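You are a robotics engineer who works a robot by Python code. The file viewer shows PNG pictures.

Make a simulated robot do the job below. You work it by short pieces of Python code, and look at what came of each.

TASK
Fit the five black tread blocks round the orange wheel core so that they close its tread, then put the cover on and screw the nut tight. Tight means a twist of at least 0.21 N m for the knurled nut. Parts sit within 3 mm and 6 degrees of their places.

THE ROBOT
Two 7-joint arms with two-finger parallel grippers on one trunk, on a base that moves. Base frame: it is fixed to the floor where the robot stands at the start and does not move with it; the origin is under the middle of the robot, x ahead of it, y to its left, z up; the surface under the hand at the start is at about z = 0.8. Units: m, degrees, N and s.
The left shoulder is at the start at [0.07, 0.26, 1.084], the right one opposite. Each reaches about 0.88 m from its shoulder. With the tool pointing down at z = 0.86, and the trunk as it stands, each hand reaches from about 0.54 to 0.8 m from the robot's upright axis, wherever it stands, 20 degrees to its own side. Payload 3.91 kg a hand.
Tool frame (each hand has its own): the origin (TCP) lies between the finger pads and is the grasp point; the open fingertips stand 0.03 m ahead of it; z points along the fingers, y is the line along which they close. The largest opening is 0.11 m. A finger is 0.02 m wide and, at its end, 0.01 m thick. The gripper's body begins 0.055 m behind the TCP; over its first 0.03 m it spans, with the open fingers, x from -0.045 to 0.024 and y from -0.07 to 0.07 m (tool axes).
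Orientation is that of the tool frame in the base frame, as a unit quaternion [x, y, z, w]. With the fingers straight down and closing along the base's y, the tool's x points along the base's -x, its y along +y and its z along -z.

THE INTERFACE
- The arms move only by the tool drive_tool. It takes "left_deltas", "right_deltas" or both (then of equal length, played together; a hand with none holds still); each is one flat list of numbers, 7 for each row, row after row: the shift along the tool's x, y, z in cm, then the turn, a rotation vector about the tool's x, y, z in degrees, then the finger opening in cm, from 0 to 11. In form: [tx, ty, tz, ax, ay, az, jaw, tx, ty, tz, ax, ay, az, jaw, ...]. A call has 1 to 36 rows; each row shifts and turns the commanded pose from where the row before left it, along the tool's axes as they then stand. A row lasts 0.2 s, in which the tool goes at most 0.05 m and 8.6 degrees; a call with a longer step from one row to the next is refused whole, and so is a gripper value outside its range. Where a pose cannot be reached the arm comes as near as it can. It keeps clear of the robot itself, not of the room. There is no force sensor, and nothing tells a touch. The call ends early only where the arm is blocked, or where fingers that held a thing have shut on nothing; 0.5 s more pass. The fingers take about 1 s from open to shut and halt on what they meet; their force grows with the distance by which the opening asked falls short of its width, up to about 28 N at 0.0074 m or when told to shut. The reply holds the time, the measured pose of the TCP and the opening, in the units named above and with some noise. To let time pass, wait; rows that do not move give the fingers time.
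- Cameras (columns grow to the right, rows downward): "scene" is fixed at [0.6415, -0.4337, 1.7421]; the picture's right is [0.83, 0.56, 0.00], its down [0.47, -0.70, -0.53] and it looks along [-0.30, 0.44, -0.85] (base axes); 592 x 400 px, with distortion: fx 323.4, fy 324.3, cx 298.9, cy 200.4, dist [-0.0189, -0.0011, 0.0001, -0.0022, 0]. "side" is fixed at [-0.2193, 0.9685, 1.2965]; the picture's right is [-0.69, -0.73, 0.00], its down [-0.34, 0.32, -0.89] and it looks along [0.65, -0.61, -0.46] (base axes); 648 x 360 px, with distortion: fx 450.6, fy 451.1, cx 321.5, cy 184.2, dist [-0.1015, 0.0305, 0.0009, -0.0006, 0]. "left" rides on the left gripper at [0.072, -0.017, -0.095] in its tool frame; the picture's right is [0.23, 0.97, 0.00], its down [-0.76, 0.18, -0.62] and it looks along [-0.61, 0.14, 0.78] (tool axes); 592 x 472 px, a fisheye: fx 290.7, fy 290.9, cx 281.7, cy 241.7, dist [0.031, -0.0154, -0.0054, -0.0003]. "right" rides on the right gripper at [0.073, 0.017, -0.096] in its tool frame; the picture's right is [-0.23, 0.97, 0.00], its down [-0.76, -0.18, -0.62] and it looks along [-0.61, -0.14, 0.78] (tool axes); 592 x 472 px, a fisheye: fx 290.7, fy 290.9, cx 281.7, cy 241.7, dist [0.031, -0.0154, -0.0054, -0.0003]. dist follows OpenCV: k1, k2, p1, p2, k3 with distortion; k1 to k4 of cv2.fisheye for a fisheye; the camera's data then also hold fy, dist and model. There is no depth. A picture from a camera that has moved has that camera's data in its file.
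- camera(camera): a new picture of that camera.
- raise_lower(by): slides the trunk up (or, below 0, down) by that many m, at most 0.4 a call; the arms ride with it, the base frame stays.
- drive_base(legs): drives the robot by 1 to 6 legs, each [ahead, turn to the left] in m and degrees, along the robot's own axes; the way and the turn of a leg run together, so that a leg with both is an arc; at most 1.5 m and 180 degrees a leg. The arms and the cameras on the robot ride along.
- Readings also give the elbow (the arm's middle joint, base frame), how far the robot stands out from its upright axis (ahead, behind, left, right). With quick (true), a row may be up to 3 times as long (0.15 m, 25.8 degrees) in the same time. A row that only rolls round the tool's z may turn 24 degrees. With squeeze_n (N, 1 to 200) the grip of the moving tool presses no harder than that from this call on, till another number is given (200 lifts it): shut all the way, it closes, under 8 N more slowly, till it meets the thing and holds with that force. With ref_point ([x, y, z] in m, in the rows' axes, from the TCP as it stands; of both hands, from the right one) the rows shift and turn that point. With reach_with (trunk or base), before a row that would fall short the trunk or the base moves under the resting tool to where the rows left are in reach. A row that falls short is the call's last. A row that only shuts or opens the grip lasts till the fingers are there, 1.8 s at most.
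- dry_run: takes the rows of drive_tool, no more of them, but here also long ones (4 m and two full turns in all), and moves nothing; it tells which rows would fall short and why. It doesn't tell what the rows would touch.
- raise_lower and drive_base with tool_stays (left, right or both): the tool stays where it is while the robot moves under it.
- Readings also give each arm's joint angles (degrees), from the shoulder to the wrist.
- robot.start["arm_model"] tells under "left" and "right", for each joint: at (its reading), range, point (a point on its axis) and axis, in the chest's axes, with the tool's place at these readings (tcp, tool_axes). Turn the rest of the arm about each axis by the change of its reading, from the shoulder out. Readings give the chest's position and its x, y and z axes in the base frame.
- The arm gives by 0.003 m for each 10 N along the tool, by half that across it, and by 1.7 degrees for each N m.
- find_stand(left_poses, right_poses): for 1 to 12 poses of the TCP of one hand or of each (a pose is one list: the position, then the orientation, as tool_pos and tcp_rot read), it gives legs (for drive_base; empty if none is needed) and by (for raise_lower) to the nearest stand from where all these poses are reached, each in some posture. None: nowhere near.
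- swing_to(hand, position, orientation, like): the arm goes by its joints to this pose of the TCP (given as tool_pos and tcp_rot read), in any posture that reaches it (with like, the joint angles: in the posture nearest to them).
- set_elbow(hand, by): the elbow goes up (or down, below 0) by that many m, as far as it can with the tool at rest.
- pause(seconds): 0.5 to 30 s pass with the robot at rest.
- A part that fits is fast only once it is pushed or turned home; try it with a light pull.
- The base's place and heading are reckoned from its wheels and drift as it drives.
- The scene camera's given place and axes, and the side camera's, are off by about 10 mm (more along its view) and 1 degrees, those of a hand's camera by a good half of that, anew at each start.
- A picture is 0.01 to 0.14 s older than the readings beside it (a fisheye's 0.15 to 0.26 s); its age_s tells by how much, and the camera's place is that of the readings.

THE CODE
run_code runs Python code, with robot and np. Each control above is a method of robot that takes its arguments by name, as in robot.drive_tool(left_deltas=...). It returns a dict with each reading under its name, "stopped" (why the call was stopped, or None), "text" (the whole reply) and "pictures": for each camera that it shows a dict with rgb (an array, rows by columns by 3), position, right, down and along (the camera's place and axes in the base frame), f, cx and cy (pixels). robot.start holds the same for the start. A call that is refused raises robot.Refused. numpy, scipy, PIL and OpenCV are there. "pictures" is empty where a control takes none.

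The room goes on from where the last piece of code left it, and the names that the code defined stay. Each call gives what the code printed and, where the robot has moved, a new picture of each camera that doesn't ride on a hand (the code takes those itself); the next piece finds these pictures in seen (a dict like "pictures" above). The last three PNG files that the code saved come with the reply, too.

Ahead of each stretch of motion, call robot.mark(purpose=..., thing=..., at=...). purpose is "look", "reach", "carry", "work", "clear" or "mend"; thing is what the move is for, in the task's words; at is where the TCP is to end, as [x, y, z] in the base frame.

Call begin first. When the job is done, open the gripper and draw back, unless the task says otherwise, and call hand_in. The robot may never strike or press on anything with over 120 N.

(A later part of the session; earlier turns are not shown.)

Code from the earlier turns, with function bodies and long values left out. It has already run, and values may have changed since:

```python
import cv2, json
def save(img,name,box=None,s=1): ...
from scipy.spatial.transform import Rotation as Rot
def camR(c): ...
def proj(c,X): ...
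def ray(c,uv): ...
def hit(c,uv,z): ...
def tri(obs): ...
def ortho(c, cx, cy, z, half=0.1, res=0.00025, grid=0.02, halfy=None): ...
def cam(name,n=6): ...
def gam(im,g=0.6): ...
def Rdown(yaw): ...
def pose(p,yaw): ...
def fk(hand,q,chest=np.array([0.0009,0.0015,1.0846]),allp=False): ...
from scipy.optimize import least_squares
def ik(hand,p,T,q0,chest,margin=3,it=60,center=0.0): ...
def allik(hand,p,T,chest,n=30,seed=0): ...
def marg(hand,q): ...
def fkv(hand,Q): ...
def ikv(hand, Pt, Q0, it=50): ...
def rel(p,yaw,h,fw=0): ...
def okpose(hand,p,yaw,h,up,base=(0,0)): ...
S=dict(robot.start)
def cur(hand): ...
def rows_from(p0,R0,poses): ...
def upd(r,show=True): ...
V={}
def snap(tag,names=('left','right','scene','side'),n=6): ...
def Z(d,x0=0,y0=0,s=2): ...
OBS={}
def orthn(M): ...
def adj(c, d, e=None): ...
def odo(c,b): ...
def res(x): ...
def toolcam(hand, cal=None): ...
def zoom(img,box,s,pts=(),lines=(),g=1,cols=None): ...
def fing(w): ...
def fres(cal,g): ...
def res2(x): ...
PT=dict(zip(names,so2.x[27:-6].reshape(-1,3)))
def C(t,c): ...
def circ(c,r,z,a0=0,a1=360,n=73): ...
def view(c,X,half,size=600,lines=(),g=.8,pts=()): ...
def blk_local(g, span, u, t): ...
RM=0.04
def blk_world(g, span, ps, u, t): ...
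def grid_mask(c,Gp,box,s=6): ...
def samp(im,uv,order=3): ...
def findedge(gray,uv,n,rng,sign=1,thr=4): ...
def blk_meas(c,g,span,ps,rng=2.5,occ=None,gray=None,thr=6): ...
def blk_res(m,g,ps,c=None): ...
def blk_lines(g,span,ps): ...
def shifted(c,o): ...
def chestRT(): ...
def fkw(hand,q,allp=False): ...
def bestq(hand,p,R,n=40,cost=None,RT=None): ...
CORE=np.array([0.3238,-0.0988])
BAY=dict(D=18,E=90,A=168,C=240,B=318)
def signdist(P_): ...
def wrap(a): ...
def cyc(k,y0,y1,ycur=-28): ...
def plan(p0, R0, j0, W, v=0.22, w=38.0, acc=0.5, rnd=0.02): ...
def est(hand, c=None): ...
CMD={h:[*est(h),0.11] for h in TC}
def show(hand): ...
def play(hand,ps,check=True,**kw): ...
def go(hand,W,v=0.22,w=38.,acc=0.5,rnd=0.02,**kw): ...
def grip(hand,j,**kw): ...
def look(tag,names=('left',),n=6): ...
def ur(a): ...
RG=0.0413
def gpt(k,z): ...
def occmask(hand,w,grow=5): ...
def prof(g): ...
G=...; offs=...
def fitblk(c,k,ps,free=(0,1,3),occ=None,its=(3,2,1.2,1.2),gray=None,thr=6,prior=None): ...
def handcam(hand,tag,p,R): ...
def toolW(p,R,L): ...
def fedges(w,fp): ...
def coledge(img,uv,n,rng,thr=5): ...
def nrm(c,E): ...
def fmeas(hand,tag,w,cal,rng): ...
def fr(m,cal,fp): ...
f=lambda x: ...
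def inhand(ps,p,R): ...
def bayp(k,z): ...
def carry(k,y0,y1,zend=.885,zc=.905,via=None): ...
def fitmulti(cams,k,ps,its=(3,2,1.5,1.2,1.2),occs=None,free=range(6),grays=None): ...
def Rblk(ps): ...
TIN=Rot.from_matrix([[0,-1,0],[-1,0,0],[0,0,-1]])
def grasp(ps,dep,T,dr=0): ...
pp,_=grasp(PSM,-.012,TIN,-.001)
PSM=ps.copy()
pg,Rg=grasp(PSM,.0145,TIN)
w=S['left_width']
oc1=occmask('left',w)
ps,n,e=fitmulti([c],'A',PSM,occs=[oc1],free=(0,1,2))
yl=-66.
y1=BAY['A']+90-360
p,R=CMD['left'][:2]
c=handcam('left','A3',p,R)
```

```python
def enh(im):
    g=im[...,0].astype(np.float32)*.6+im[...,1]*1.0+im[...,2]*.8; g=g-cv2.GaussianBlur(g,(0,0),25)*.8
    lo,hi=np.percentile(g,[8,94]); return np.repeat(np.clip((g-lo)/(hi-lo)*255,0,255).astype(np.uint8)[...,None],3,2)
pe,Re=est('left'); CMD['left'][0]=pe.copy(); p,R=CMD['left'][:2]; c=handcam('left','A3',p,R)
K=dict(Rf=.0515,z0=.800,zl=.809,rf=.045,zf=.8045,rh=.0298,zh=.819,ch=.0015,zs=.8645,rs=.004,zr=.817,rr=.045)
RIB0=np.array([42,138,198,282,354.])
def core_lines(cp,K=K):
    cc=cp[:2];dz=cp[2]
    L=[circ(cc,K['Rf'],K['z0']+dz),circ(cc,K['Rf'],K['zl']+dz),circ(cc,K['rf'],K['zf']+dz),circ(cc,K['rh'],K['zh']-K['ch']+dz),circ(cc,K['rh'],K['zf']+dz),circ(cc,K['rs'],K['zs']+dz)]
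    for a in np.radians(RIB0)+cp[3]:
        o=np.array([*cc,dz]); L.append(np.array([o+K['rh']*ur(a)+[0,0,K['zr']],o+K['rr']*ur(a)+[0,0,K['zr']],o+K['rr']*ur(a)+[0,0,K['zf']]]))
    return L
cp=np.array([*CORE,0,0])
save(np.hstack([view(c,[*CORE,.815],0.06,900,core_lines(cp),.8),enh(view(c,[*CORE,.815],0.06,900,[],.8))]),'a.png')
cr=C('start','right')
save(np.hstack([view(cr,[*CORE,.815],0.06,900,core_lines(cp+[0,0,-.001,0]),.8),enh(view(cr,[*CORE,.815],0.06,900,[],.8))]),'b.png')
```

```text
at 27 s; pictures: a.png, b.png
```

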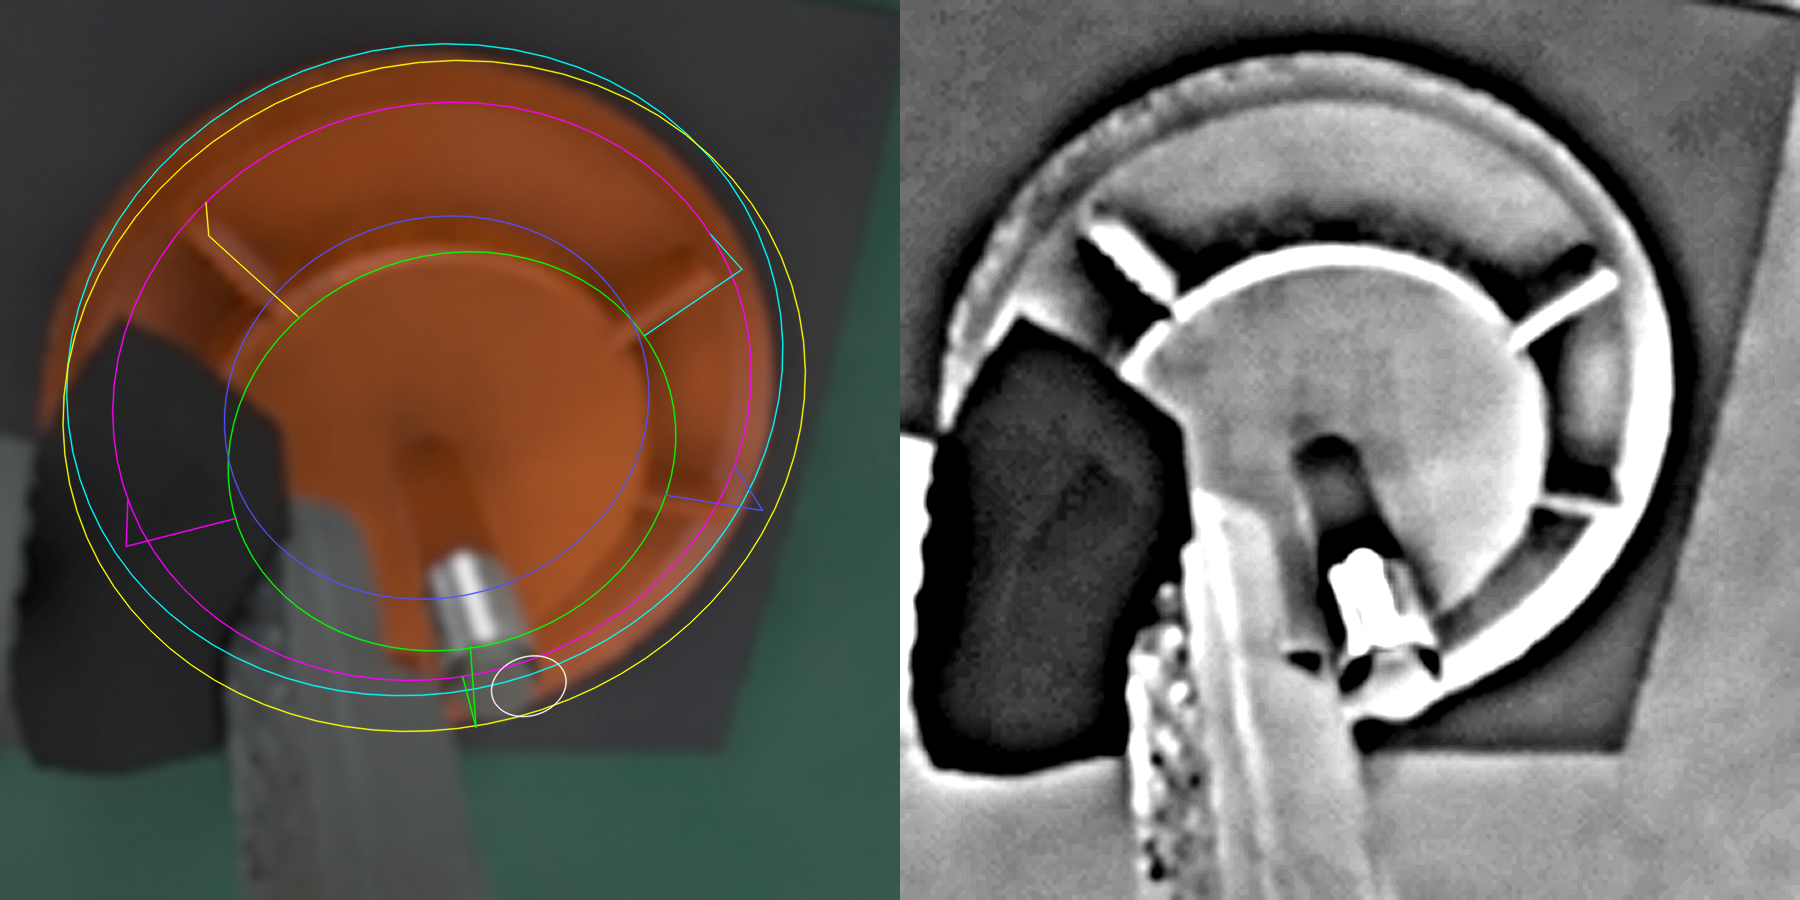

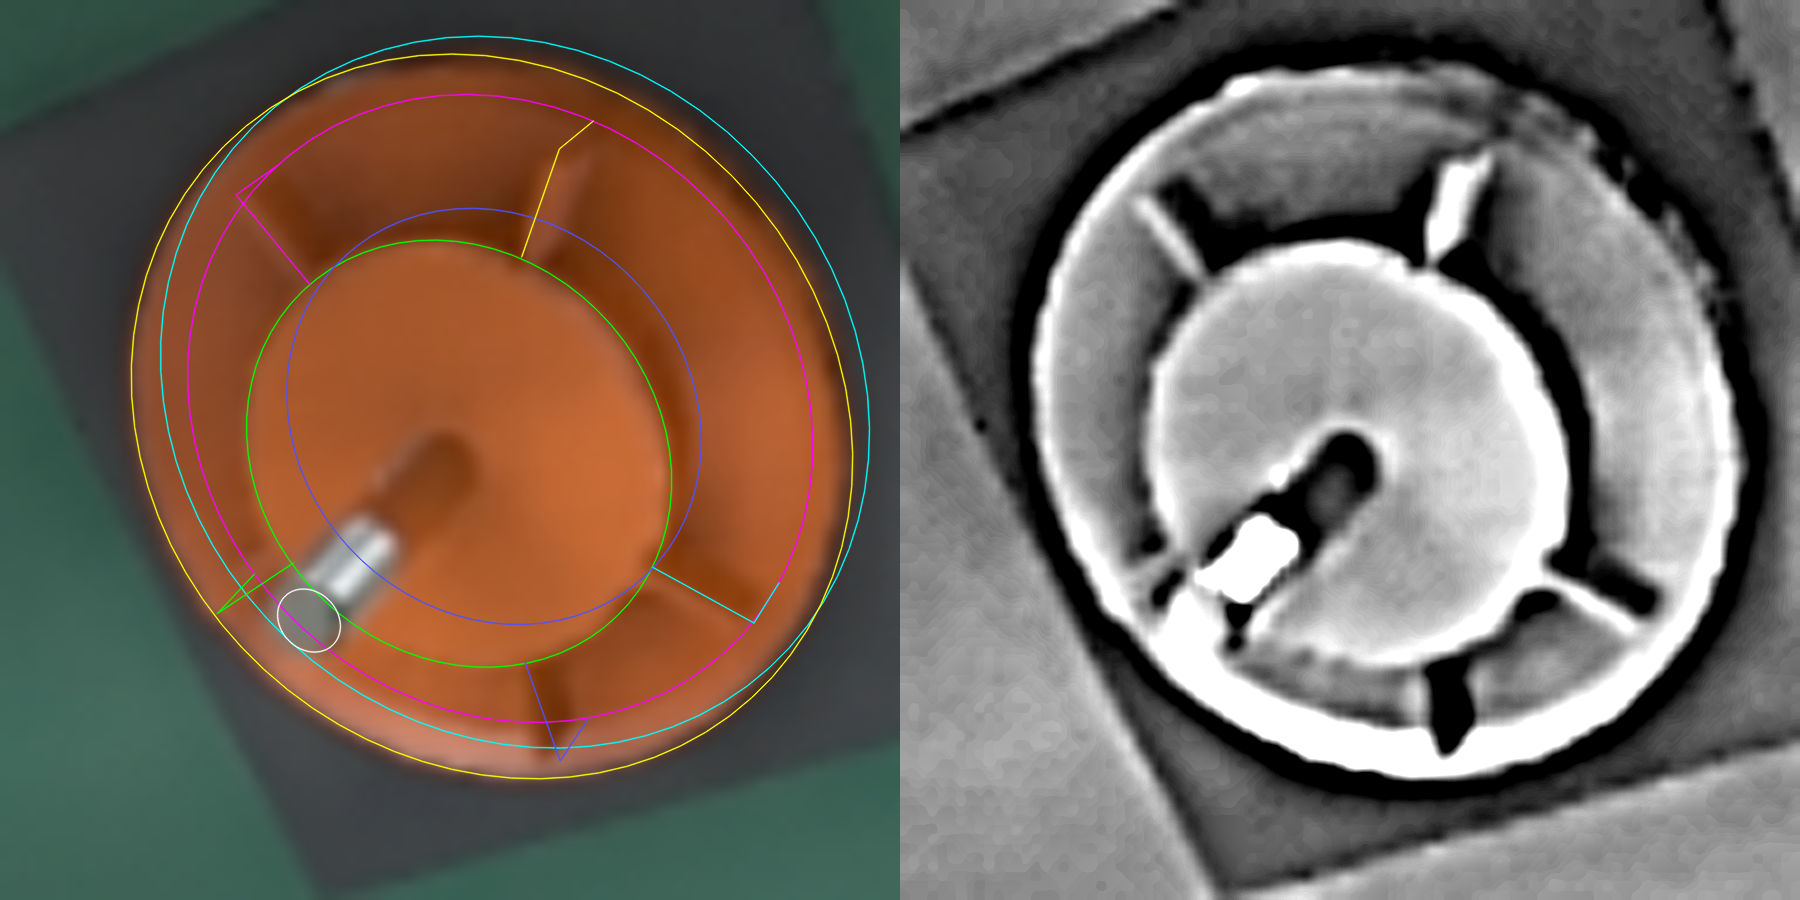

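```python
def unview(c,X,half,size,pts):
    uv=proj(c,X); h=int(half*c['f']/np.linalg.norm(np.array(X)-c['position']))+1
    H,W=c['rgb'].shape[:2]; h=min(h,H//2)
    x0=int(np.clip(uv[0]-h,0,W-2*h)); y0=int(np.clip(uv[1]-h,0,H-2*h))
    return (np.array(pts,float).reshape(-1,2)+.5)/(size/(2*h))-.5+[x0,y0]
X=[*CORE,.815]
pk=[dict(foot=[(430,102),(520,112),(600,150),(670,215),(727,370),(722,430),(640,590),(560,645),(300,125),(220,180),(135,270)],
 hub=[(440,243),(340,265),(290,297),(228,365),(540,266),(600,318),(647,430),(638,490),(600,560),(545,610)],hin=[(440,263),(340,285),(540,287),(250,372)],
 r0=[(617,341),(712,277)],r4=[(640,499),(720,510)],r1=[(280,312),(187,232)],stud=[(504,688)]),
 dict(foot=[(470,725),(620,695),(400,705),(180,430)],hub=[(440,240),(540,275),(620,350),(668,470),(640,570),(480,666),(255,430),(290,300)],
 r0=[(650,580),(735,630)],r4=[(520,670),(540,752)],r2=[(302,275),(240,200)],r1=[(530,255),(550,168)],stud=[(305,625)])]
cams=[c,cr]; pk=[{k:unview(cc,X,.06,900,v) for k,v in d.items()} for cc,d in zip(cams,pk)]
pk[0]['mat']=np.array(list(Z(dict(m01=(598,226),m11=(1076,261),m10=(987,624)),0,0,2.5).values()))
pk[1]['mat']=np.array([OBS[('start','right')][k] for k in('m01','m11','m10','m00')])
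def luma(c): return c['rgb'].astype(np.float32)@np.array([.299,.587,.114],np.float32)
def redch(c): return c['rgb'][...,0].astype(np.float32)
def cedge(c,cc,r,z,angs,rng,gray,sign,thr=3):
    a=np.radians(angs); P1=np.c_[cc[0]+r*np.cos(a),cc[1]+r*np.sin(a),np.full(len(a),z)]; E=np.stack([P1,P1+1e-4*np.c_[-np.sin(a),np.cos(a),0*a]],1)
    uv,n=nrm(c,E); n*=np.sign(((uv-proj(c,[*cc[:2],z]))*n).sum(1))[:,None]
    e,ok,st=findedge(gray,uv,n,rng,sign,thr); return e[ok],np.array(angs)[ok]
pk[0]['sil']=cedge(c,CORE+[-.003,0],.0515,.807,np.arange(-62,168,5),7,redch(c),-1)[0]
pk[1]['sil']=cedge(cr,CORE,.0515,.807,np.arange(-180,180,8),3,redch(cr),-1)[0]
kn=['Rf','zl','rf','zf','rh','zh','ch','zs','zr','rr','Rb']; K['Rb']=.0505
def rad(c,uv,z,cc): return np.linalg.norm(hit(c,uv,z)[:,:2]-cc,axis=1)
def f(x,parts=False):
    k=dict(K,**dict(zip(kn,x))); r={}
    for i,(cc,d) in enumerate(zip(cams,pk)):
        cp=x[11+4*i:15+4*i]; o=cp[:2];dz=cp[2]; s=[.00015,.0003][i]
        r[i,'sil']=np.minimum(rad(cc,d['sil'],k['zl']+dz,o)-k['Rf'],rad(cc,d['sil'],k['z0']+dz,o)-k['Rb'])/s
        r[i,'foot']=(rad(cc,d['foot'],k['zf']+dz,o)-k['rf'])/s/2
        r[i,'hub']=(rad(cc,d['hub'],k['zh']-k['ch']+dz,o)-k['rh'])/s/1.5
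        if 'hin' in d: r[i,'hin']=(rad(cc,d['hin'],k['zh']+dz,o)-k['rh']+k['ch'])/s/2
        r[i,'stud']=(hit(cc,d['stud'],k['zs']+dz)[0,:2]-o)/s
        for j in range(5):
            if 'r%d'%j in d:
                h=hit(cc,d['r%d'%j],k['zr']+dz)[:,:2]-o; a=np.radians(RIB0[j])+cp[3]
                r[i,j]=np.r_[h@[-np.sin(a),np.cos(a)],(np.linalg.norm(h[1])-k['rr'])/2]/s/2
        M=np.array([[-1,1],[1,1],[1,-1],[-1,-1]])[:len(d['mat'])]*x[19]; a=cp[3]+x[20]
        r[i,'mat']=(hit(cc,d['mat'],k['z0']+dz)[:,:2]-o-x[21:23]-M@np.array([[np.cos(a),np.sin(a)],[-np.sin(a),np.cos(a)]])).ravel()/s/2
        r[i,'dz']=np.array([(dz-[0,-.001][i])/.001])
    return r if parts else np.concatenate(list(r.values()))
s_=least_squares(f,np.r_[[K[k] for k in kn],cp,cp,.0618,0,0,0],loss='soft_l1',x_scale='jac'); sd=np.sqrt(np.diag(np.linalg.inv(s_.jac.T@s_.jac)))
for k,a,b in zip(kn,s_.x,sd): print(k,round(a,4),round(b,4))
print(s_.x[11:],sd[11:]);print({k:np.round(v,1) if len(v)<12 else round(v.std(),1) for k,v in f(s_.x,True).items()})
K.update(zip(kn,s_.x)); cpA=s_.x[11:15]; cpR=s_.x[15:19]; MAT=s_.x[19:23]
save(np.hstack([view(c,X,0.06,900,core_lines(cpA),.8),view(cr,X,0.06,900,core_lines(cpR),.8)]),'a.png')
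```

```text
Rf 0.0503 0.0002
zl 0.8085 0.0005
rf 0.0448 0.0002
zf 0.8058 0.0006
rh 0.0298 0.0002
zh 0.8177 0.0005
ch 0.0016 0.0002
zs 0.8638 0.0005
zr 0.8158 0.0006
rr 0.0437 0.0004
Rb 0.0499 0.0003
[ 0.3197 -0.0984  0.0016 -0.0292  0.3243 -0.1004 -0.001  -0.0303  0.0619  0.0367  0.0003  0.0004] [0.0002 0.0003 0.0006 0.0045 0.0003 0.0006 0.001  0.0053 0.0003 0.005  0.0003 0.0003]
{(0, 'sil'): np.float64(0.9), (0, 'foot'): array([ 1.1,  2.2,  1. , -0.3, -1.1, -1.3,  2.3,  0.7,  0.9, -3.9, -4. ]), (0, 'hub'): array([ 2.3,  0.8, -1.5, -2.3,  1.9, -1.6, -0.2, -0.2,  0.3,  1.5]), (0, 'hin'): array([ 0.6,  0.2,  0.2, -4.3]), (0, 'stud'): array([8.4, 0.2]), (0, 0): array([-1.4, -0.3,  0.6]), (0, 1): array([-2.2,  0.3,  0.5]), (0, 4): array([-0.1,  1.7, -1.7]), (0, 'mat'): array([ 0.1, -0.1, -1.6, -1.1,  3.1, -1.1]), (0, 'dz'): array([1.6]), (1, 'sil'): np.float64(2.6), (1, 'foot'): array([-0.2, -4.5, -0.2,  0. ]), (1, 'hub'): array([ 1.1, -0.1, -0.4,  1.1, -1.3, -0.8, -4.3,  0.4]), (1, 'stud'): array([0.6, 1.5]), (1, 0): array([-0.2, -0.3,  0.3]), (1, 1): array([-1.1,  1.5, -0.5]), (1, 2): array([-0.1,  0.7,  0.4]), (1, 4): array([ 1.4, -0.3, -0.4]), (1, 'mat'): array([-0.1,  2.5, -0. ,  1.7, -0.4,  0.6,  0. ,  1.1]), (1, 'dz'): array([0.])}
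at 27 s; pictures: a.png
```

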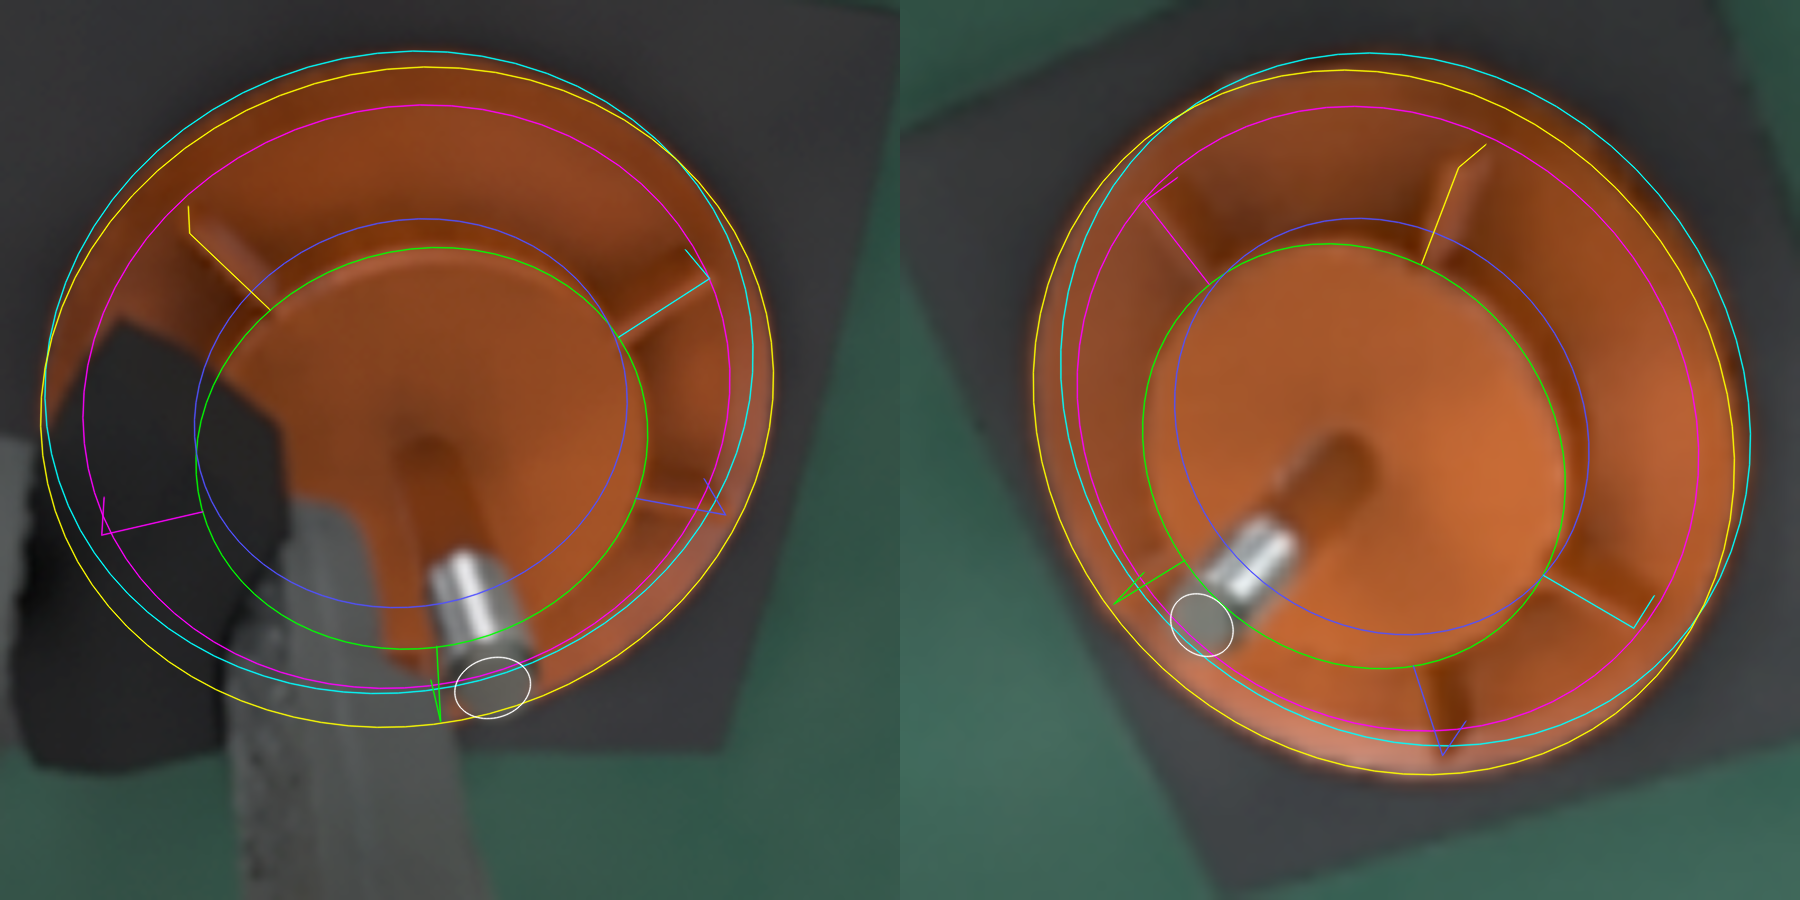

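```python
o=Z(dict(m01=(598,226),m11=(1076,261),m10=(987,624),nut=(1199,598),cov=(1405,719),tf=(1421,762),BR=(1440,272)),0,0,2.5); o['stud']=tuple(pk[0]['stud'][0])
OBS[('A3','left')]=o
OBS[('A0','left')]=Z(dict(s00=(139,247),s10=(180,489),s01=(380,238),s11=(393,510)),0,0,2.5)
OBS[('M0','left')]=Z(dict(s00=(860,44),s10=(1036,299),s11=(1246,163),BL=(1361,309),m01=(190,588),m00=(127,707),tn=(52,746)),0,0,2.5)
def pnp(c,o):
    f=lambda e:np.r_[(proj(adj(c,np.zeros(6),e),[PT[k]+[0,0,.001] for k in o])-np.array(list(o.values()))).ravel(),e/np.r_[[.003]*3,[.02]*3]]
    s=least_squares(f,np.zeros(6),x_scale=.01,loss='soft_l1'); return s.x,s.fun
e,r_=pnp(c,o); print(e[:3],np.degrees(e[3:]),'in cam axes',np.degrees(camR(c)@e[3:]),r_.round(1))
print('reading rot diff',(Re*R.inv()).as_rotvec(degrees=True))
for t in('A3','M0','A0','turned'):
    cc=C(t,'left'); e,r_=pnp(cc,OBS[(t,'left')]); print(t,e[:3],np.degrees(e[3:]),'in cam axes',camR(cc)@e[:3],np.degrees(camR(cc)@e[3:]),r_[:-6].round(1))
save(np.hstack([view(C('A3',n),[.30,-.095,.85],0.075,800,toolW(p,R,fing(.0244))+core_lines(np.array([*CORE,-.001,-.03])),.7) for n in('scene','side')]),'b.png')
```

```text
[ 0.0014 -0.0035 -0.0015] [ 0.9142 -0.9247  0.0295] in cam axes [0.8946 0.7562 0.5653] [ 0.1  0.4 -0.  -0.1 -1.   0.2  0.5 -0.3 -0.1  0.1  0.4 -1.4  0.3  5.4 -0.  -0.4  0.5 -1.2 -0.5  0.8 -0.8  0. ]
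reading rot diff [ 0.2179 -0.0792  0.1531]
A3 [ 0.0025 -0.0025 -0.0022] [ 0.7605 -0.8888 -0.1968] in cam axes [0.0025 0.0007 0.0033] [0.7381 0.5887 0.7182] [ 0.1  0.3 -0.  -0.1 -0.9  0.3  0.5 -0.3 -0.1  0.1  0.4 -1.4  0.2  5.4  0.  -0.5]
M0 [-0.0001 -0.0018 -0.0007] [-0.0774 -0.6231 -0.1233] in cam axes [-0.0015  0.0004  0.0013] [-0.5285  0.1875  0.3082] [ 0.5 -0.2 -1.   0.2 -0.2 -0.6  0.3  0.8  0.1 -0.1 -0.1 -0.3  0.3  0.5]
A0 [ 0.0005 -0.0001 -0.0004] [-0.0194  0.3282  0.0328] in cam axes [-0.0002  0.0001  0.0006] [ 0.3268  0.0482 -0.006 ] [ 0.1  0.2 -0.4 -0.5 -0.2  0.2  0.6 -0. ]
turned [-0.0003  0.0001  0.0002] [-0.0675 -0.0174  0.029 ] in cam axes [ 0.     -0.0001 -0.0004] [-0.0338 -0.0297 -0.0606] [-0.6 -1.3  0.2 -0.5 -0.8  0.2  0.4  0.4 -0.2 -0.2 -0.3  0.4  0.6  0.1  0.8  0.   0.8  0.7 -0.   0.2 -0.3 -0.1 -0.2 -0.  -0.1 -0.5]
at 27 s; pictures: b.png
```

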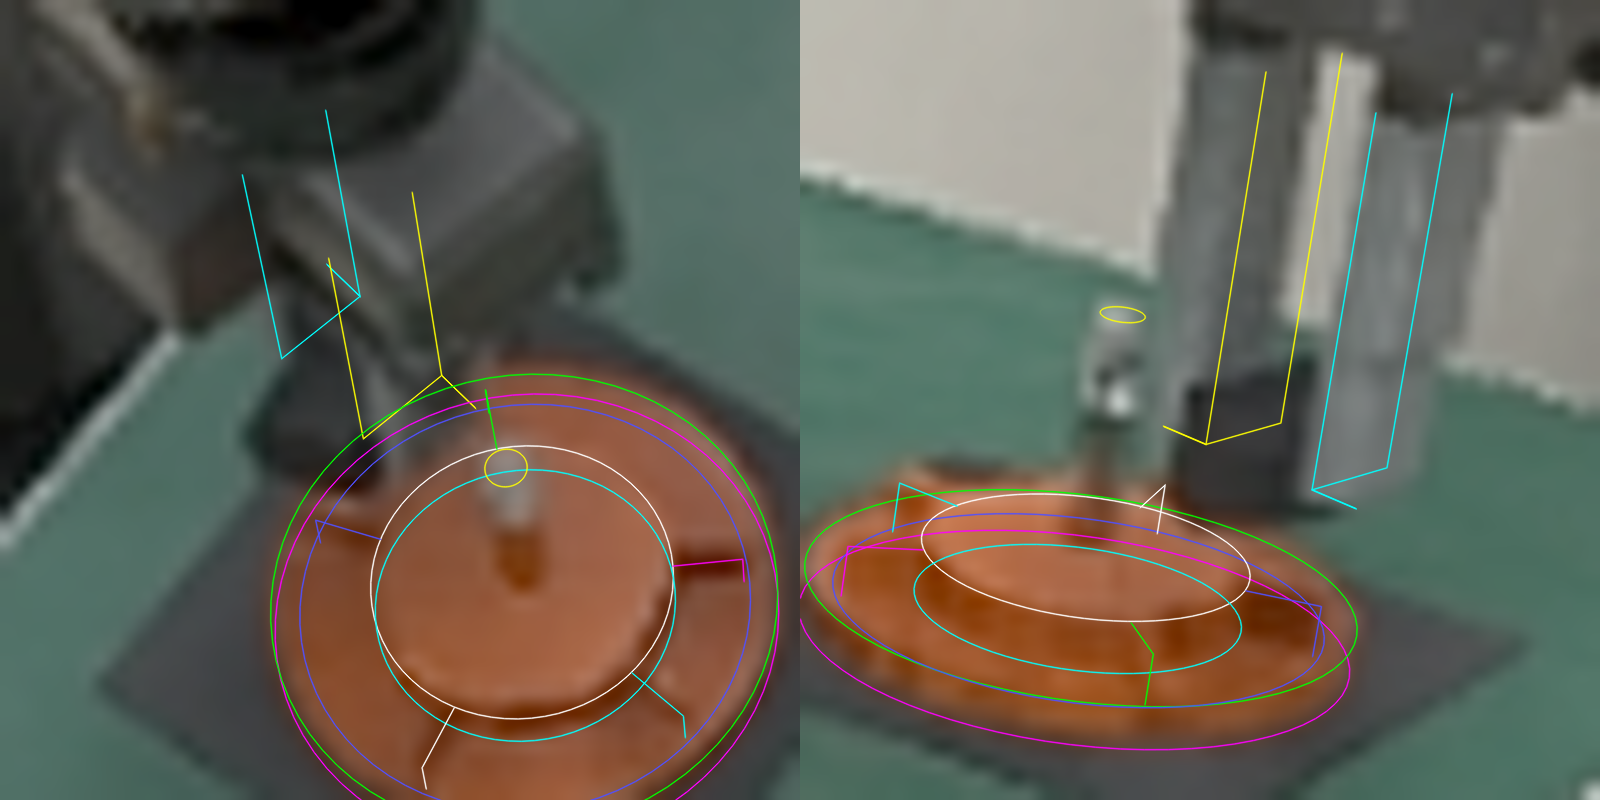

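```python
Wd=dict(mx=.3243,my=-.0988,ma=.0065,mh=.0619,mh2=.0619,fx=.2262,ry=-.2834,ta=.0065,ux=.6589,uy=-.2087,uR=.0503,uz=.809,nx=.4598,ny=-.1357,nR=.016,nz=.815,cx=.3238,cy=-.0990,ca=-.030,
        Rf=K['Rf'],Rb=K['Rb'],zl=K['zl'],zs=K['zs'],uh=.8207)
ZT=0.7995; ZM=0.800
def feat(name,s,W,campos):
    # points and outward horizontal normals
    s=np.asarray(s,float)
    if name=='mat':
        i=np.floor(s); t=(s-i)*2-1; a=W['ma']+i*np.pi/2; n=np.c_[np.cos(a),np.sin(a),0*a]; tg=np.c_[-np.sin(a),np.cos(a),0*a]
        return np.array([W['mx'],W['my'],ZM])+n*np.where(i%2==0,W['mh'],W['mh2'])[:,None]+tg*t[:,None]*W['mh'],n
    if name=='front':
        n=-ur(W['ta']); return np.array([W['fx'],-.1,ZT])+s[:,None]*ur(W['ta']+np.pi/2),np.tile(n,(len(s),1))
    if name=='rightedge':
        n=-ur(W['ta']+np.pi/2); return np.array([.33,W['ry'],ZT])+s[:,None]*ur(W['ta']),np.tile(n,(len(s),1))
    x,y,r1,z1,r0,z0={'core':(W['cx'],W['cy'],W['Rf'],W['zl'],W['Rb'],ZM),'cover':(W['ux'],W['uy'],W['uR'],W['uz'],W['uR'],ZT),'nut':(W['nx'],W['ny'],W['nR'],W['nz'],W['nR'],ZT)}[name]
    n=np.c_[np.cos(s),np.sin(s),0*s]; near=((campos-[x,y,0])-n*r1)[:,:2]; near=(near*n[:,:2]).sum(1)>0
    return np.c_[x+n[:,0]*np.where(near,r0,r1),y+n[:,1]*np.where(near,r0,r1),np.where(near,z0,z1)],n
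FS=dict(mat=np.concatenate([i+np.linspace(.04,.96,16) for i in range(4)]),front=np.linspace(-.175,.4,40),rightedge=np.linspace(-.09,.43,30),core=np.radians(np.arange(0,360,6)),cover=np.radians(np.arange(0,360,12)),nut=np.radians(np.arange(0,360,20)))
def chan(c,name):
    im=c['rgb'].astype(np.float32)
    return {'mat':(im[...,1]*1.5-im[...,0]*.5,1),'front':(luma(c),1),'rightedge':(luma(c),1),'core':(im[...,0],-1),'cover':(im[...,0],-1),'nut':(im[...,1],1)}[name]
def hullmask(c,P3,m=None,val=1):
    m=np.zeros(c['rgb'].shape[:2],np.uint8) if m is None else m
    cv2.fillConvexPoly(m,cv2.convexHull(np.round(proj(c,np.asarray(P3).reshape(-1,3))).astype(np.int32)),val); return m
def wmeas(c,W,rng,occ=None,use=None):
    out=[];H,Wi=c['rgb'].shape[:2]
    cm=hullmask(c,[circ([W['cx'],W['cy']],.056,z) for z in(.8,.81)]); hullmask(c,[circ([W['cx'],W['cy']],.008,z) for z in(.81,.867)],cm);hullmask(c,[circ([W['cx'],W['cy']],.047,.818)],cm)
    for name,s in FS.items():
        if use is not None and name not in use: continue
        P3,n3=feat(name,s,W,c['position']); uv,n=nrm(c,np.stack([P3,P3+1e-4*np.cross([0,0,1],n3)],1))
        n*=np.sign(((proj(c,P3+1e-4*n3)-uv)*n).sum(1))[:,None]
        g,sg=chan(c,name); e,ok,st=findedge(g,uv,n,rng,sg,4)
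        ok&=(uv[:,0]>4)&(uv[:,1]>4)&(uv[:,0]<Wi-5)&(uv[:,1]<H-5)
        if c['model']=='fisheye': ok&=np.hypot(uv[:,0]-c['cx'],uv[:,1]-c['cy'])<312
        if occ is not None: ok&=samp(occ,uv,0)==0
        if name=='mat': ok&=samp(cm,uv,0)==0
        if ok.any(): out.append((name,s[ok],e[ok],n[ok]))
    return out
def wres(c,W,ms,bias=None):
    return np.concatenate([((proj(c,feat(nm,s,W,c['position'])[0])-e)*n).sum(1)+(bias.get(nm,0) if bias else 0) for nm,s,e,n in ms])
def wpt(k,W): return {'stud':[W['cx'],W['cy'],W['zs']],'nut':[W['nx'],W['ny'],W['nz']],'cov':[W['ux'],W['uy'],W['uh']]}[k]
Z6=np.zeros(6)
occA=cv2.dilate(hullmask(toolcam('left'),[[i*.027,j*.015,k] for i in(-1,1) for j in(-1,1) for k in(.014,.04)],occmask('left',.0244)),np.ones((3,3),np.uint8))
bv=[('start','right'),('turned','right'),('turned','left'),('turned','scene'),('turned','side'),('A3','left')]
bc=[adj(C(*k),Z6,pnp(C(*k),OBS.get(k) or OBS[('start',k[1])])[0]) for k in bv]
bo=[occmask('right',.11,9),occmask('right',.11,9),occmask('left',.11,9),None,None,occA]
bp=[{n:np.array(v) for n,v in (OBS.get(k) or OBS[('start',k[1])]).items() if n in('stud','nut','cov')} for k in bv]
bp[0]['stud']=pk[1]['stud'][0]
wk=[k for k in Wd if k not in('mx','my','ma','ca')]; bn=['front','rightedge','mat','core','cover','nut']
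E=np.zeros((len(bv),6)); BIAS=dict.fromkeys(bn,0.)
for rng in(2.5,1.5,1.2):
    mm=[wmeas(adj(cc,Z6,e),Wd,rng,o_) for cc,e,o_ in zip(bc,E,bo)]
    def f(x):
        W=dict(Wd,**dict(zip(wk,x))); b=dict(zip(bn,x[len(wk):])); Es=x[len(wk)+len(bn):].reshape(-1,6); r=[x[len(wk):len(wk)+len(bn)]/.2]
        for cc,e,m,pp_ in zip(bc,Es,mm,bp):
            c2=adj(cc,Z6,e); r+=[wres(c2,W,m,b)/.25,e/np.r_[[.002]*3,[.004]*3]]+[(proj(c2,wpt(k,W))-v)/.3 for k,v in pp_.items()]
        return np.concatenate(r)
    s_=least_squares(f,np.r_[[Wd[k] for k in wk],[BIAS[k] for k in bn],E.ravel()],loss='cauchy',f_scale=1.5,x_scale='jac',max_nfev=25)
    Wd.update(zip(wk,s_.x)); BIAS=dict(zip(bn,s_.x[len(wk):])); E=s_.x[len(wk)+len(bn):].reshape(-1,6)
sd=np.sqrt(np.diag(np.linalg.inv(s_.jac.T@s_.jac)))
print({k:(round(float(Wd[k]),4),round(float(b),4)) for k,b in zip(wk,sd)},BIAS,np.median(np.abs(s_.fun))); print(E,sd[-6:])
cA=adj(bc[-1],Z6,E[-1])
def toolfromcam(hand,c):
    t=toolcam(hand); R=Rot.from_matrix(camR(c).T@camR(t)); return c['position']-R.apply(t['position']),R
pt,Rt=toolfromcam('left',cA); print(pt,pt-p,(Rt*R.inv()).as_rotvec(degrees=True))
save(zoom(cA['rgb'],(150,0,592,340),3.5,pts=np.vstack([m[2] for m in mm[-1]]),lines=[proj(cA,feat(n,s,Wd,cA['position'])[0]) for n,s in FS.items()],g=.8),'a.png')
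```

```text
{'mh': (0.0623, 0.0002), 'mh2': (0.0625, 0.0002), 'fx': (0.2272, 0.0003), 'ry': (-0.2869, 0.0006), 'ta': (0.0064, 0.001), 'ux': (0.6604, 0.0008), 'uy': (-0.2092, 0.0006), 'uR': (0.055, 0.001), 'uz': (0.8125, 0.001), 'nx': (0.4616, 0.0003), 'ny': (-0.1369, 0.0002), 'nR': (0.0153, 0.0002), 'nz': (0.8138, 0.0003), 'cx': (0.324, 0.0001), 'cy': (-0.0988, 0.0001), 'Rf': (0.0501, 0.0002), 'Rb': (0.0493, 0.0002), 'zl': (0.8098, 0.0002), 'zs': (0.8649, 0.0004), 'uh': (0.8198, 0.0008)} {'front': np.float64(0.07740158704669008), 'rightedge': np.float64(-0.515208224417943), 'mat': np.float64(0.08412165814821886), 'core': np.float64(-0.017212427313788598), 'cover': np.float64(0.14241679614588612), 'nut': np.float64(-0.0787143066999036)} 0.5288756997723526
[[ 0.0002  0.0012 -0.0027 -0.004  -0.0028 -0.002 ]
 [-0.0001  0.0005  0.0005 -0.0006 -0.0019  0.0003]
 [ 0.0041  0.0034  0.0012 -0.0005  0.0013 -0.0028]
 [ 0.0123  0.0067  0.0001 -0.0085  0.0119  0.0007]
 [ 0.0039 -0.0046  0.0012  0.0001  0.0041  0.0007]
 [ 0.0015  0.0019  0.0003 -0.0119  0.008   0.0025]] [0.0003 0.0004 0.0005 0.0021 0.0014 0.001 ]
[ 0.2865 -0.0931  0.8779] [ 0.0039 -0.0013 -0.0016] [ 0.278  -0.4827  0.1864]
at 27 s; pictures: a.png
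```

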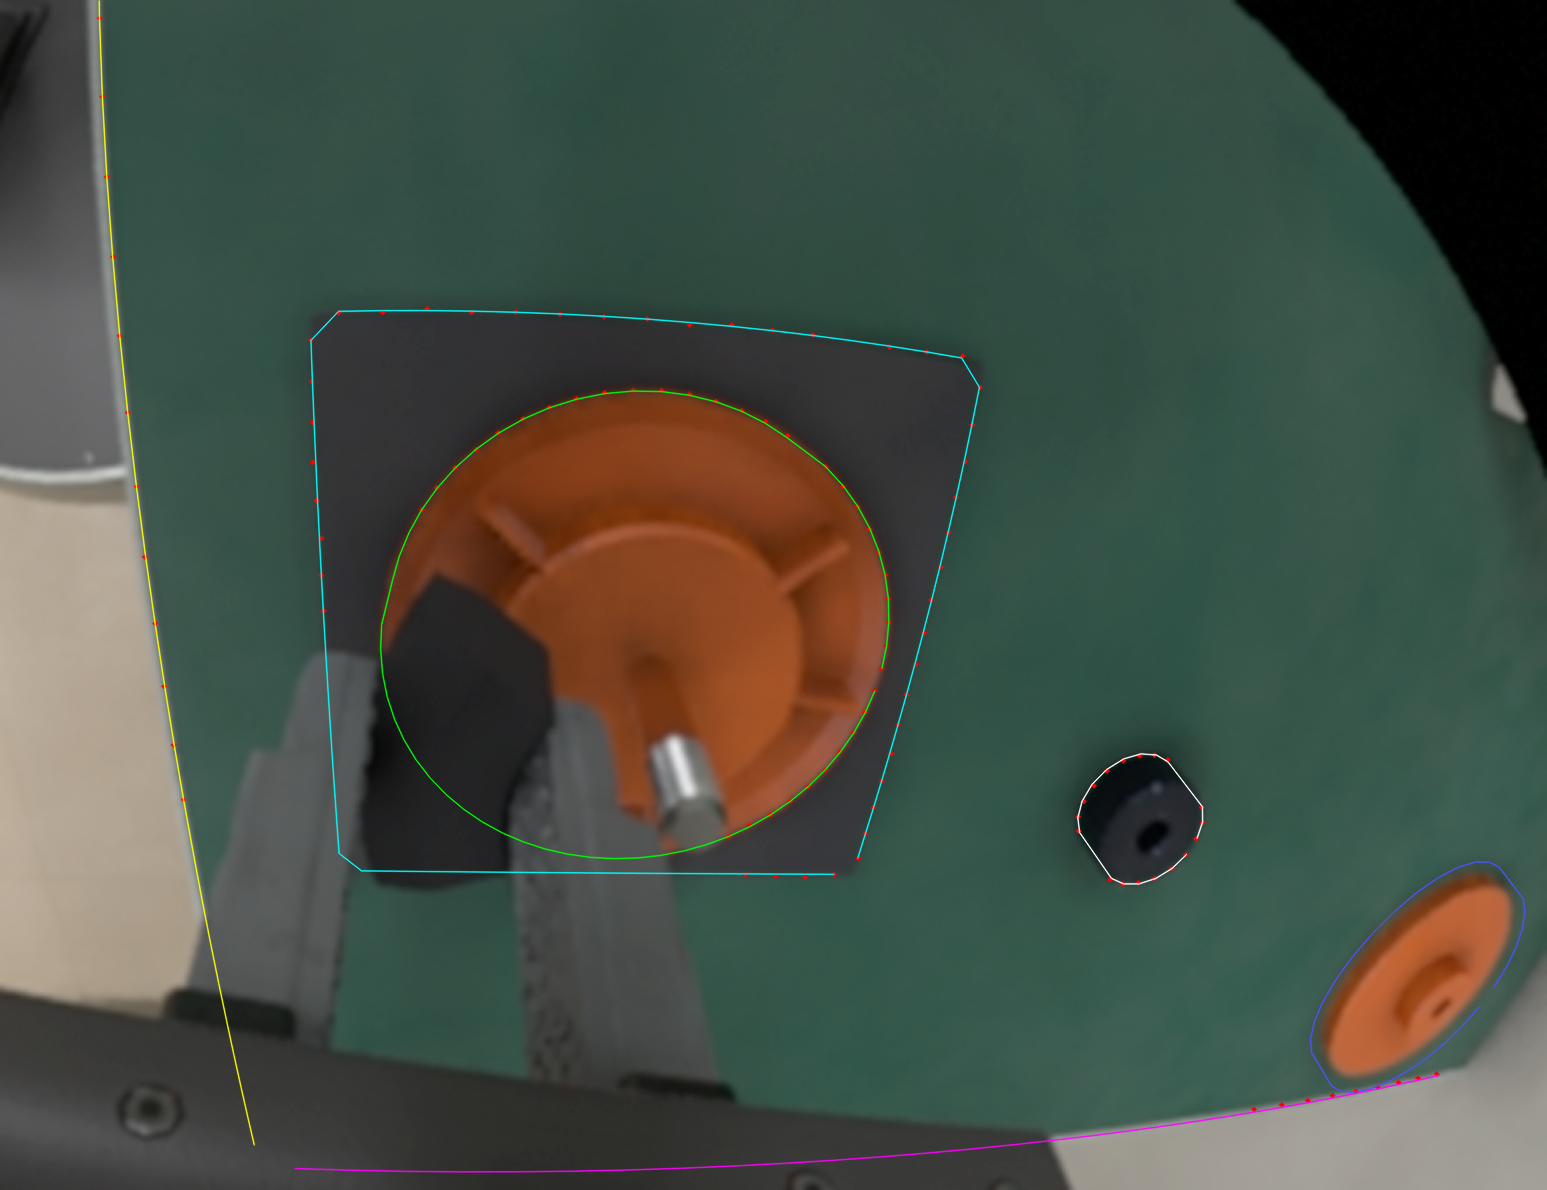

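```python
Wd.update(uR=.046,uz=.807,ry=-.2840,ux=.6595)
del OBS[('A3','left')]['BR']
bc=[C(*k) for k in bv]; E=np.array([pnp(C(*k),OBS.get(k) or OBS[('start',k[1])])[0] for k in bv]); BIAS=dict.fromkeys(bn,0.)
for rng in(2.5,1.5,1.2):
    mm=[wmeas(adj(cc,Z6,e),Wd,rng,o_) for cc,e,o_ in zip(bc,E,bo)]
    def f(x):
        W=dict(Wd,**dict(zip(wk,x))); b=dict(zip(bn,x[len(wk):])); Es=x[len(wk)+len(bn):].reshape(-1,6); r=[x[len(wk):len(wk)+len(bn)]/.2]
        for cc,e,m,pp_ in zip(bc,Es,mm,bp):
            c2=adj(cc,Z6,e); r+=[wres(c2,W,m,b)/.25,e/np.r_[[.002]*3,[.007]*3]]+[(proj(c2,wpt(k,W))-v)/.3 for k,v in pp_.items()]
        return np.concatenate(r)
    s_=least_squares(f,np.r_[[Wd[k] for k in wk],[BIAS[k] for k in bn],E.ravel()],loss='soft_l1',f_scale=1.,x_scale='jac',max_nfev=25)
    Wd.update(zip(wk,s_.x)); BIAS=dict(zip(bn,s_.x[len(wk):])); E=s_.x[len(wk)+len(bn):].reshape(-1,6)
sd=np.sqrt(np.diag(np.linalg.inv(s_.jac.T@s_.jac)))
print({k:(round(float(Wd[k]),4),round(float(b),4)) for k,b in zip(wk,sd)},np.array(list(BIAS.values())),np.median(np.abs(s_.fun))); print(E,sd[-6:])
for k,cc,e,m in zip(bv,bc,E,mm): print(k,[(x[0],len(x[1]),round(float(wres(adj(cc,Z6,e),Wd,[x],BIAS).mean()),2),round(float(wres(adj(cc,Z6,e),Wd,[x],BIAS).std()),2)) for x in m])
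cA=adj(bc[-1],Z6,E[-1])
pt,Rt=toolfromcam('left',cA); print(pt,pt-p,(Rt*R.inv()).as_rotvec(degrees=True))
save(zoom(cA['rgb'],(150,0,592,340),3.5,pts=np.vstack([m[2] for m in mm[-1]]),lines=[proj(cA,feat(n,s,Wd,cA['position'])[0]) for n,s in FS.items()],g=.8),'a.png')
```

```text
{'mh': (0.0626, 0.0002), 'mh2': (0.0628, 0.0002), 'fx': (0.2267, 0.0003), 'ry': (-0.2876, 0.0007), 'ta': (0.006, 0.0009), 'ux': (0.6608, 0.0007), 'uy': (-0.2092, 0.0004), 'uR': (0.0485, 0.0005), 'uz': (0.8115, 0.0006), 'nx': (0.4616, 0.0003), 'ny': (-0.1368, 0.0002), 'nR': (0.0154, 0.0002), 'nz': (0.8143, 0.0003), 'cx': (0.3239, 0.0001), 'cy': (-0.0987, 0.0001), 'Rf': (0.0504, 0.0002), 'Rb': (0.0495, 0.0002), 'zl': (0.8101, 0.0002), 'zs': (0.8653, 0.0004), 'uh': (0.8198, 0.0005)} [-0.0942 -0.7621 -0.0292 -0.182   0.264  -0.1113] 0.5950395490988536
[[ 0.0005  0.0028 -0.0015 -0.0076 -0.0014 -0.0023]
 [ 0.      0.0019  0.0007 -0.0019 -0.0021 -0.0014]
 [ 0.0042  0.0041 -0.0005 -0.0036  0.0012 -0.0038]
 [ 0.0038  0.0034  0.0029 -0.0053  0.003  -0.0003]
 [ 0.0049 -0.0056  0.0017  0.0002  0.0044  0.0005]
 [ 0.0037 -0.0005 -0.0011  0.0031 -0.0087 -0.0013]] [0.0002 0.0004 0.0005 0.0018 0.0012 0.0009]
('start', 'right') [('mat', 61, -0.05, 0.22), ('front', 40, -0.16, 0.36), ('rightedge', 13, 0.1, 0.25), ('core', 53, 0.11, 0.28), ('cover', 7, -0.06, 0.3)]
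('turned', 'right') [('mat', 64, 0.1, 0.14), ('front', 24, 0.02, 0.1), ('rightedge', 30, 0.04, 0.1), ('core', 60, -0.21, 0.15), ('cover', 27, 0.03, 0.26), ('nut', 18, -0.15, 0.13)]
('turned', 'left') [('mat', 62, 0.07, 0.25), ('front', 13, 0.04, 0.07), ('rightedge', 28, 0.03, 0.11), ('core', 60, -0.06, 0.31), ('cover', 25, 0.02, 0.32), ('nut', 18, 0.13, 0.15)]
('turned', 'scene') [('mat', 59, 0.02, 0.1), ('front', 40, 0.11, 0.23), ('rightedge', 30, -0.09, 0.1), ('core', 57, 0.21, 0.36), ('cover', 30, 0.09, 0.2), ('nut', 18, -0.13, 0.25)]
('turned', 'side') [('mat', 43, -0.19, 0.14), ('front', 40, -0.05, 0.1), ('rightedge', 30, 0.03, 0.14), ('core', 49, 0.18, 0.51), ('cover', 9, -0.18, 0.62), ('nut', 18, 0.13, 0.26)]
('A3', 'left') [('mat', 44, -0.05, 0.35), ('front', 12, 0.06, 0.11), ('rightedge', 11, -0.06, 0.26), ('core', 36, 0.0, 0.23), ('cover', 15, -0.25, 0.3), ('nut', 18, 0.15, 0.46)]
[ 0.2862 -0.0928  0.8786] [ 0.0037 -0.001  -0.001 ] [ 0.3791 -0.5491  0.1603]
at 27 s; pictures: a.png
```

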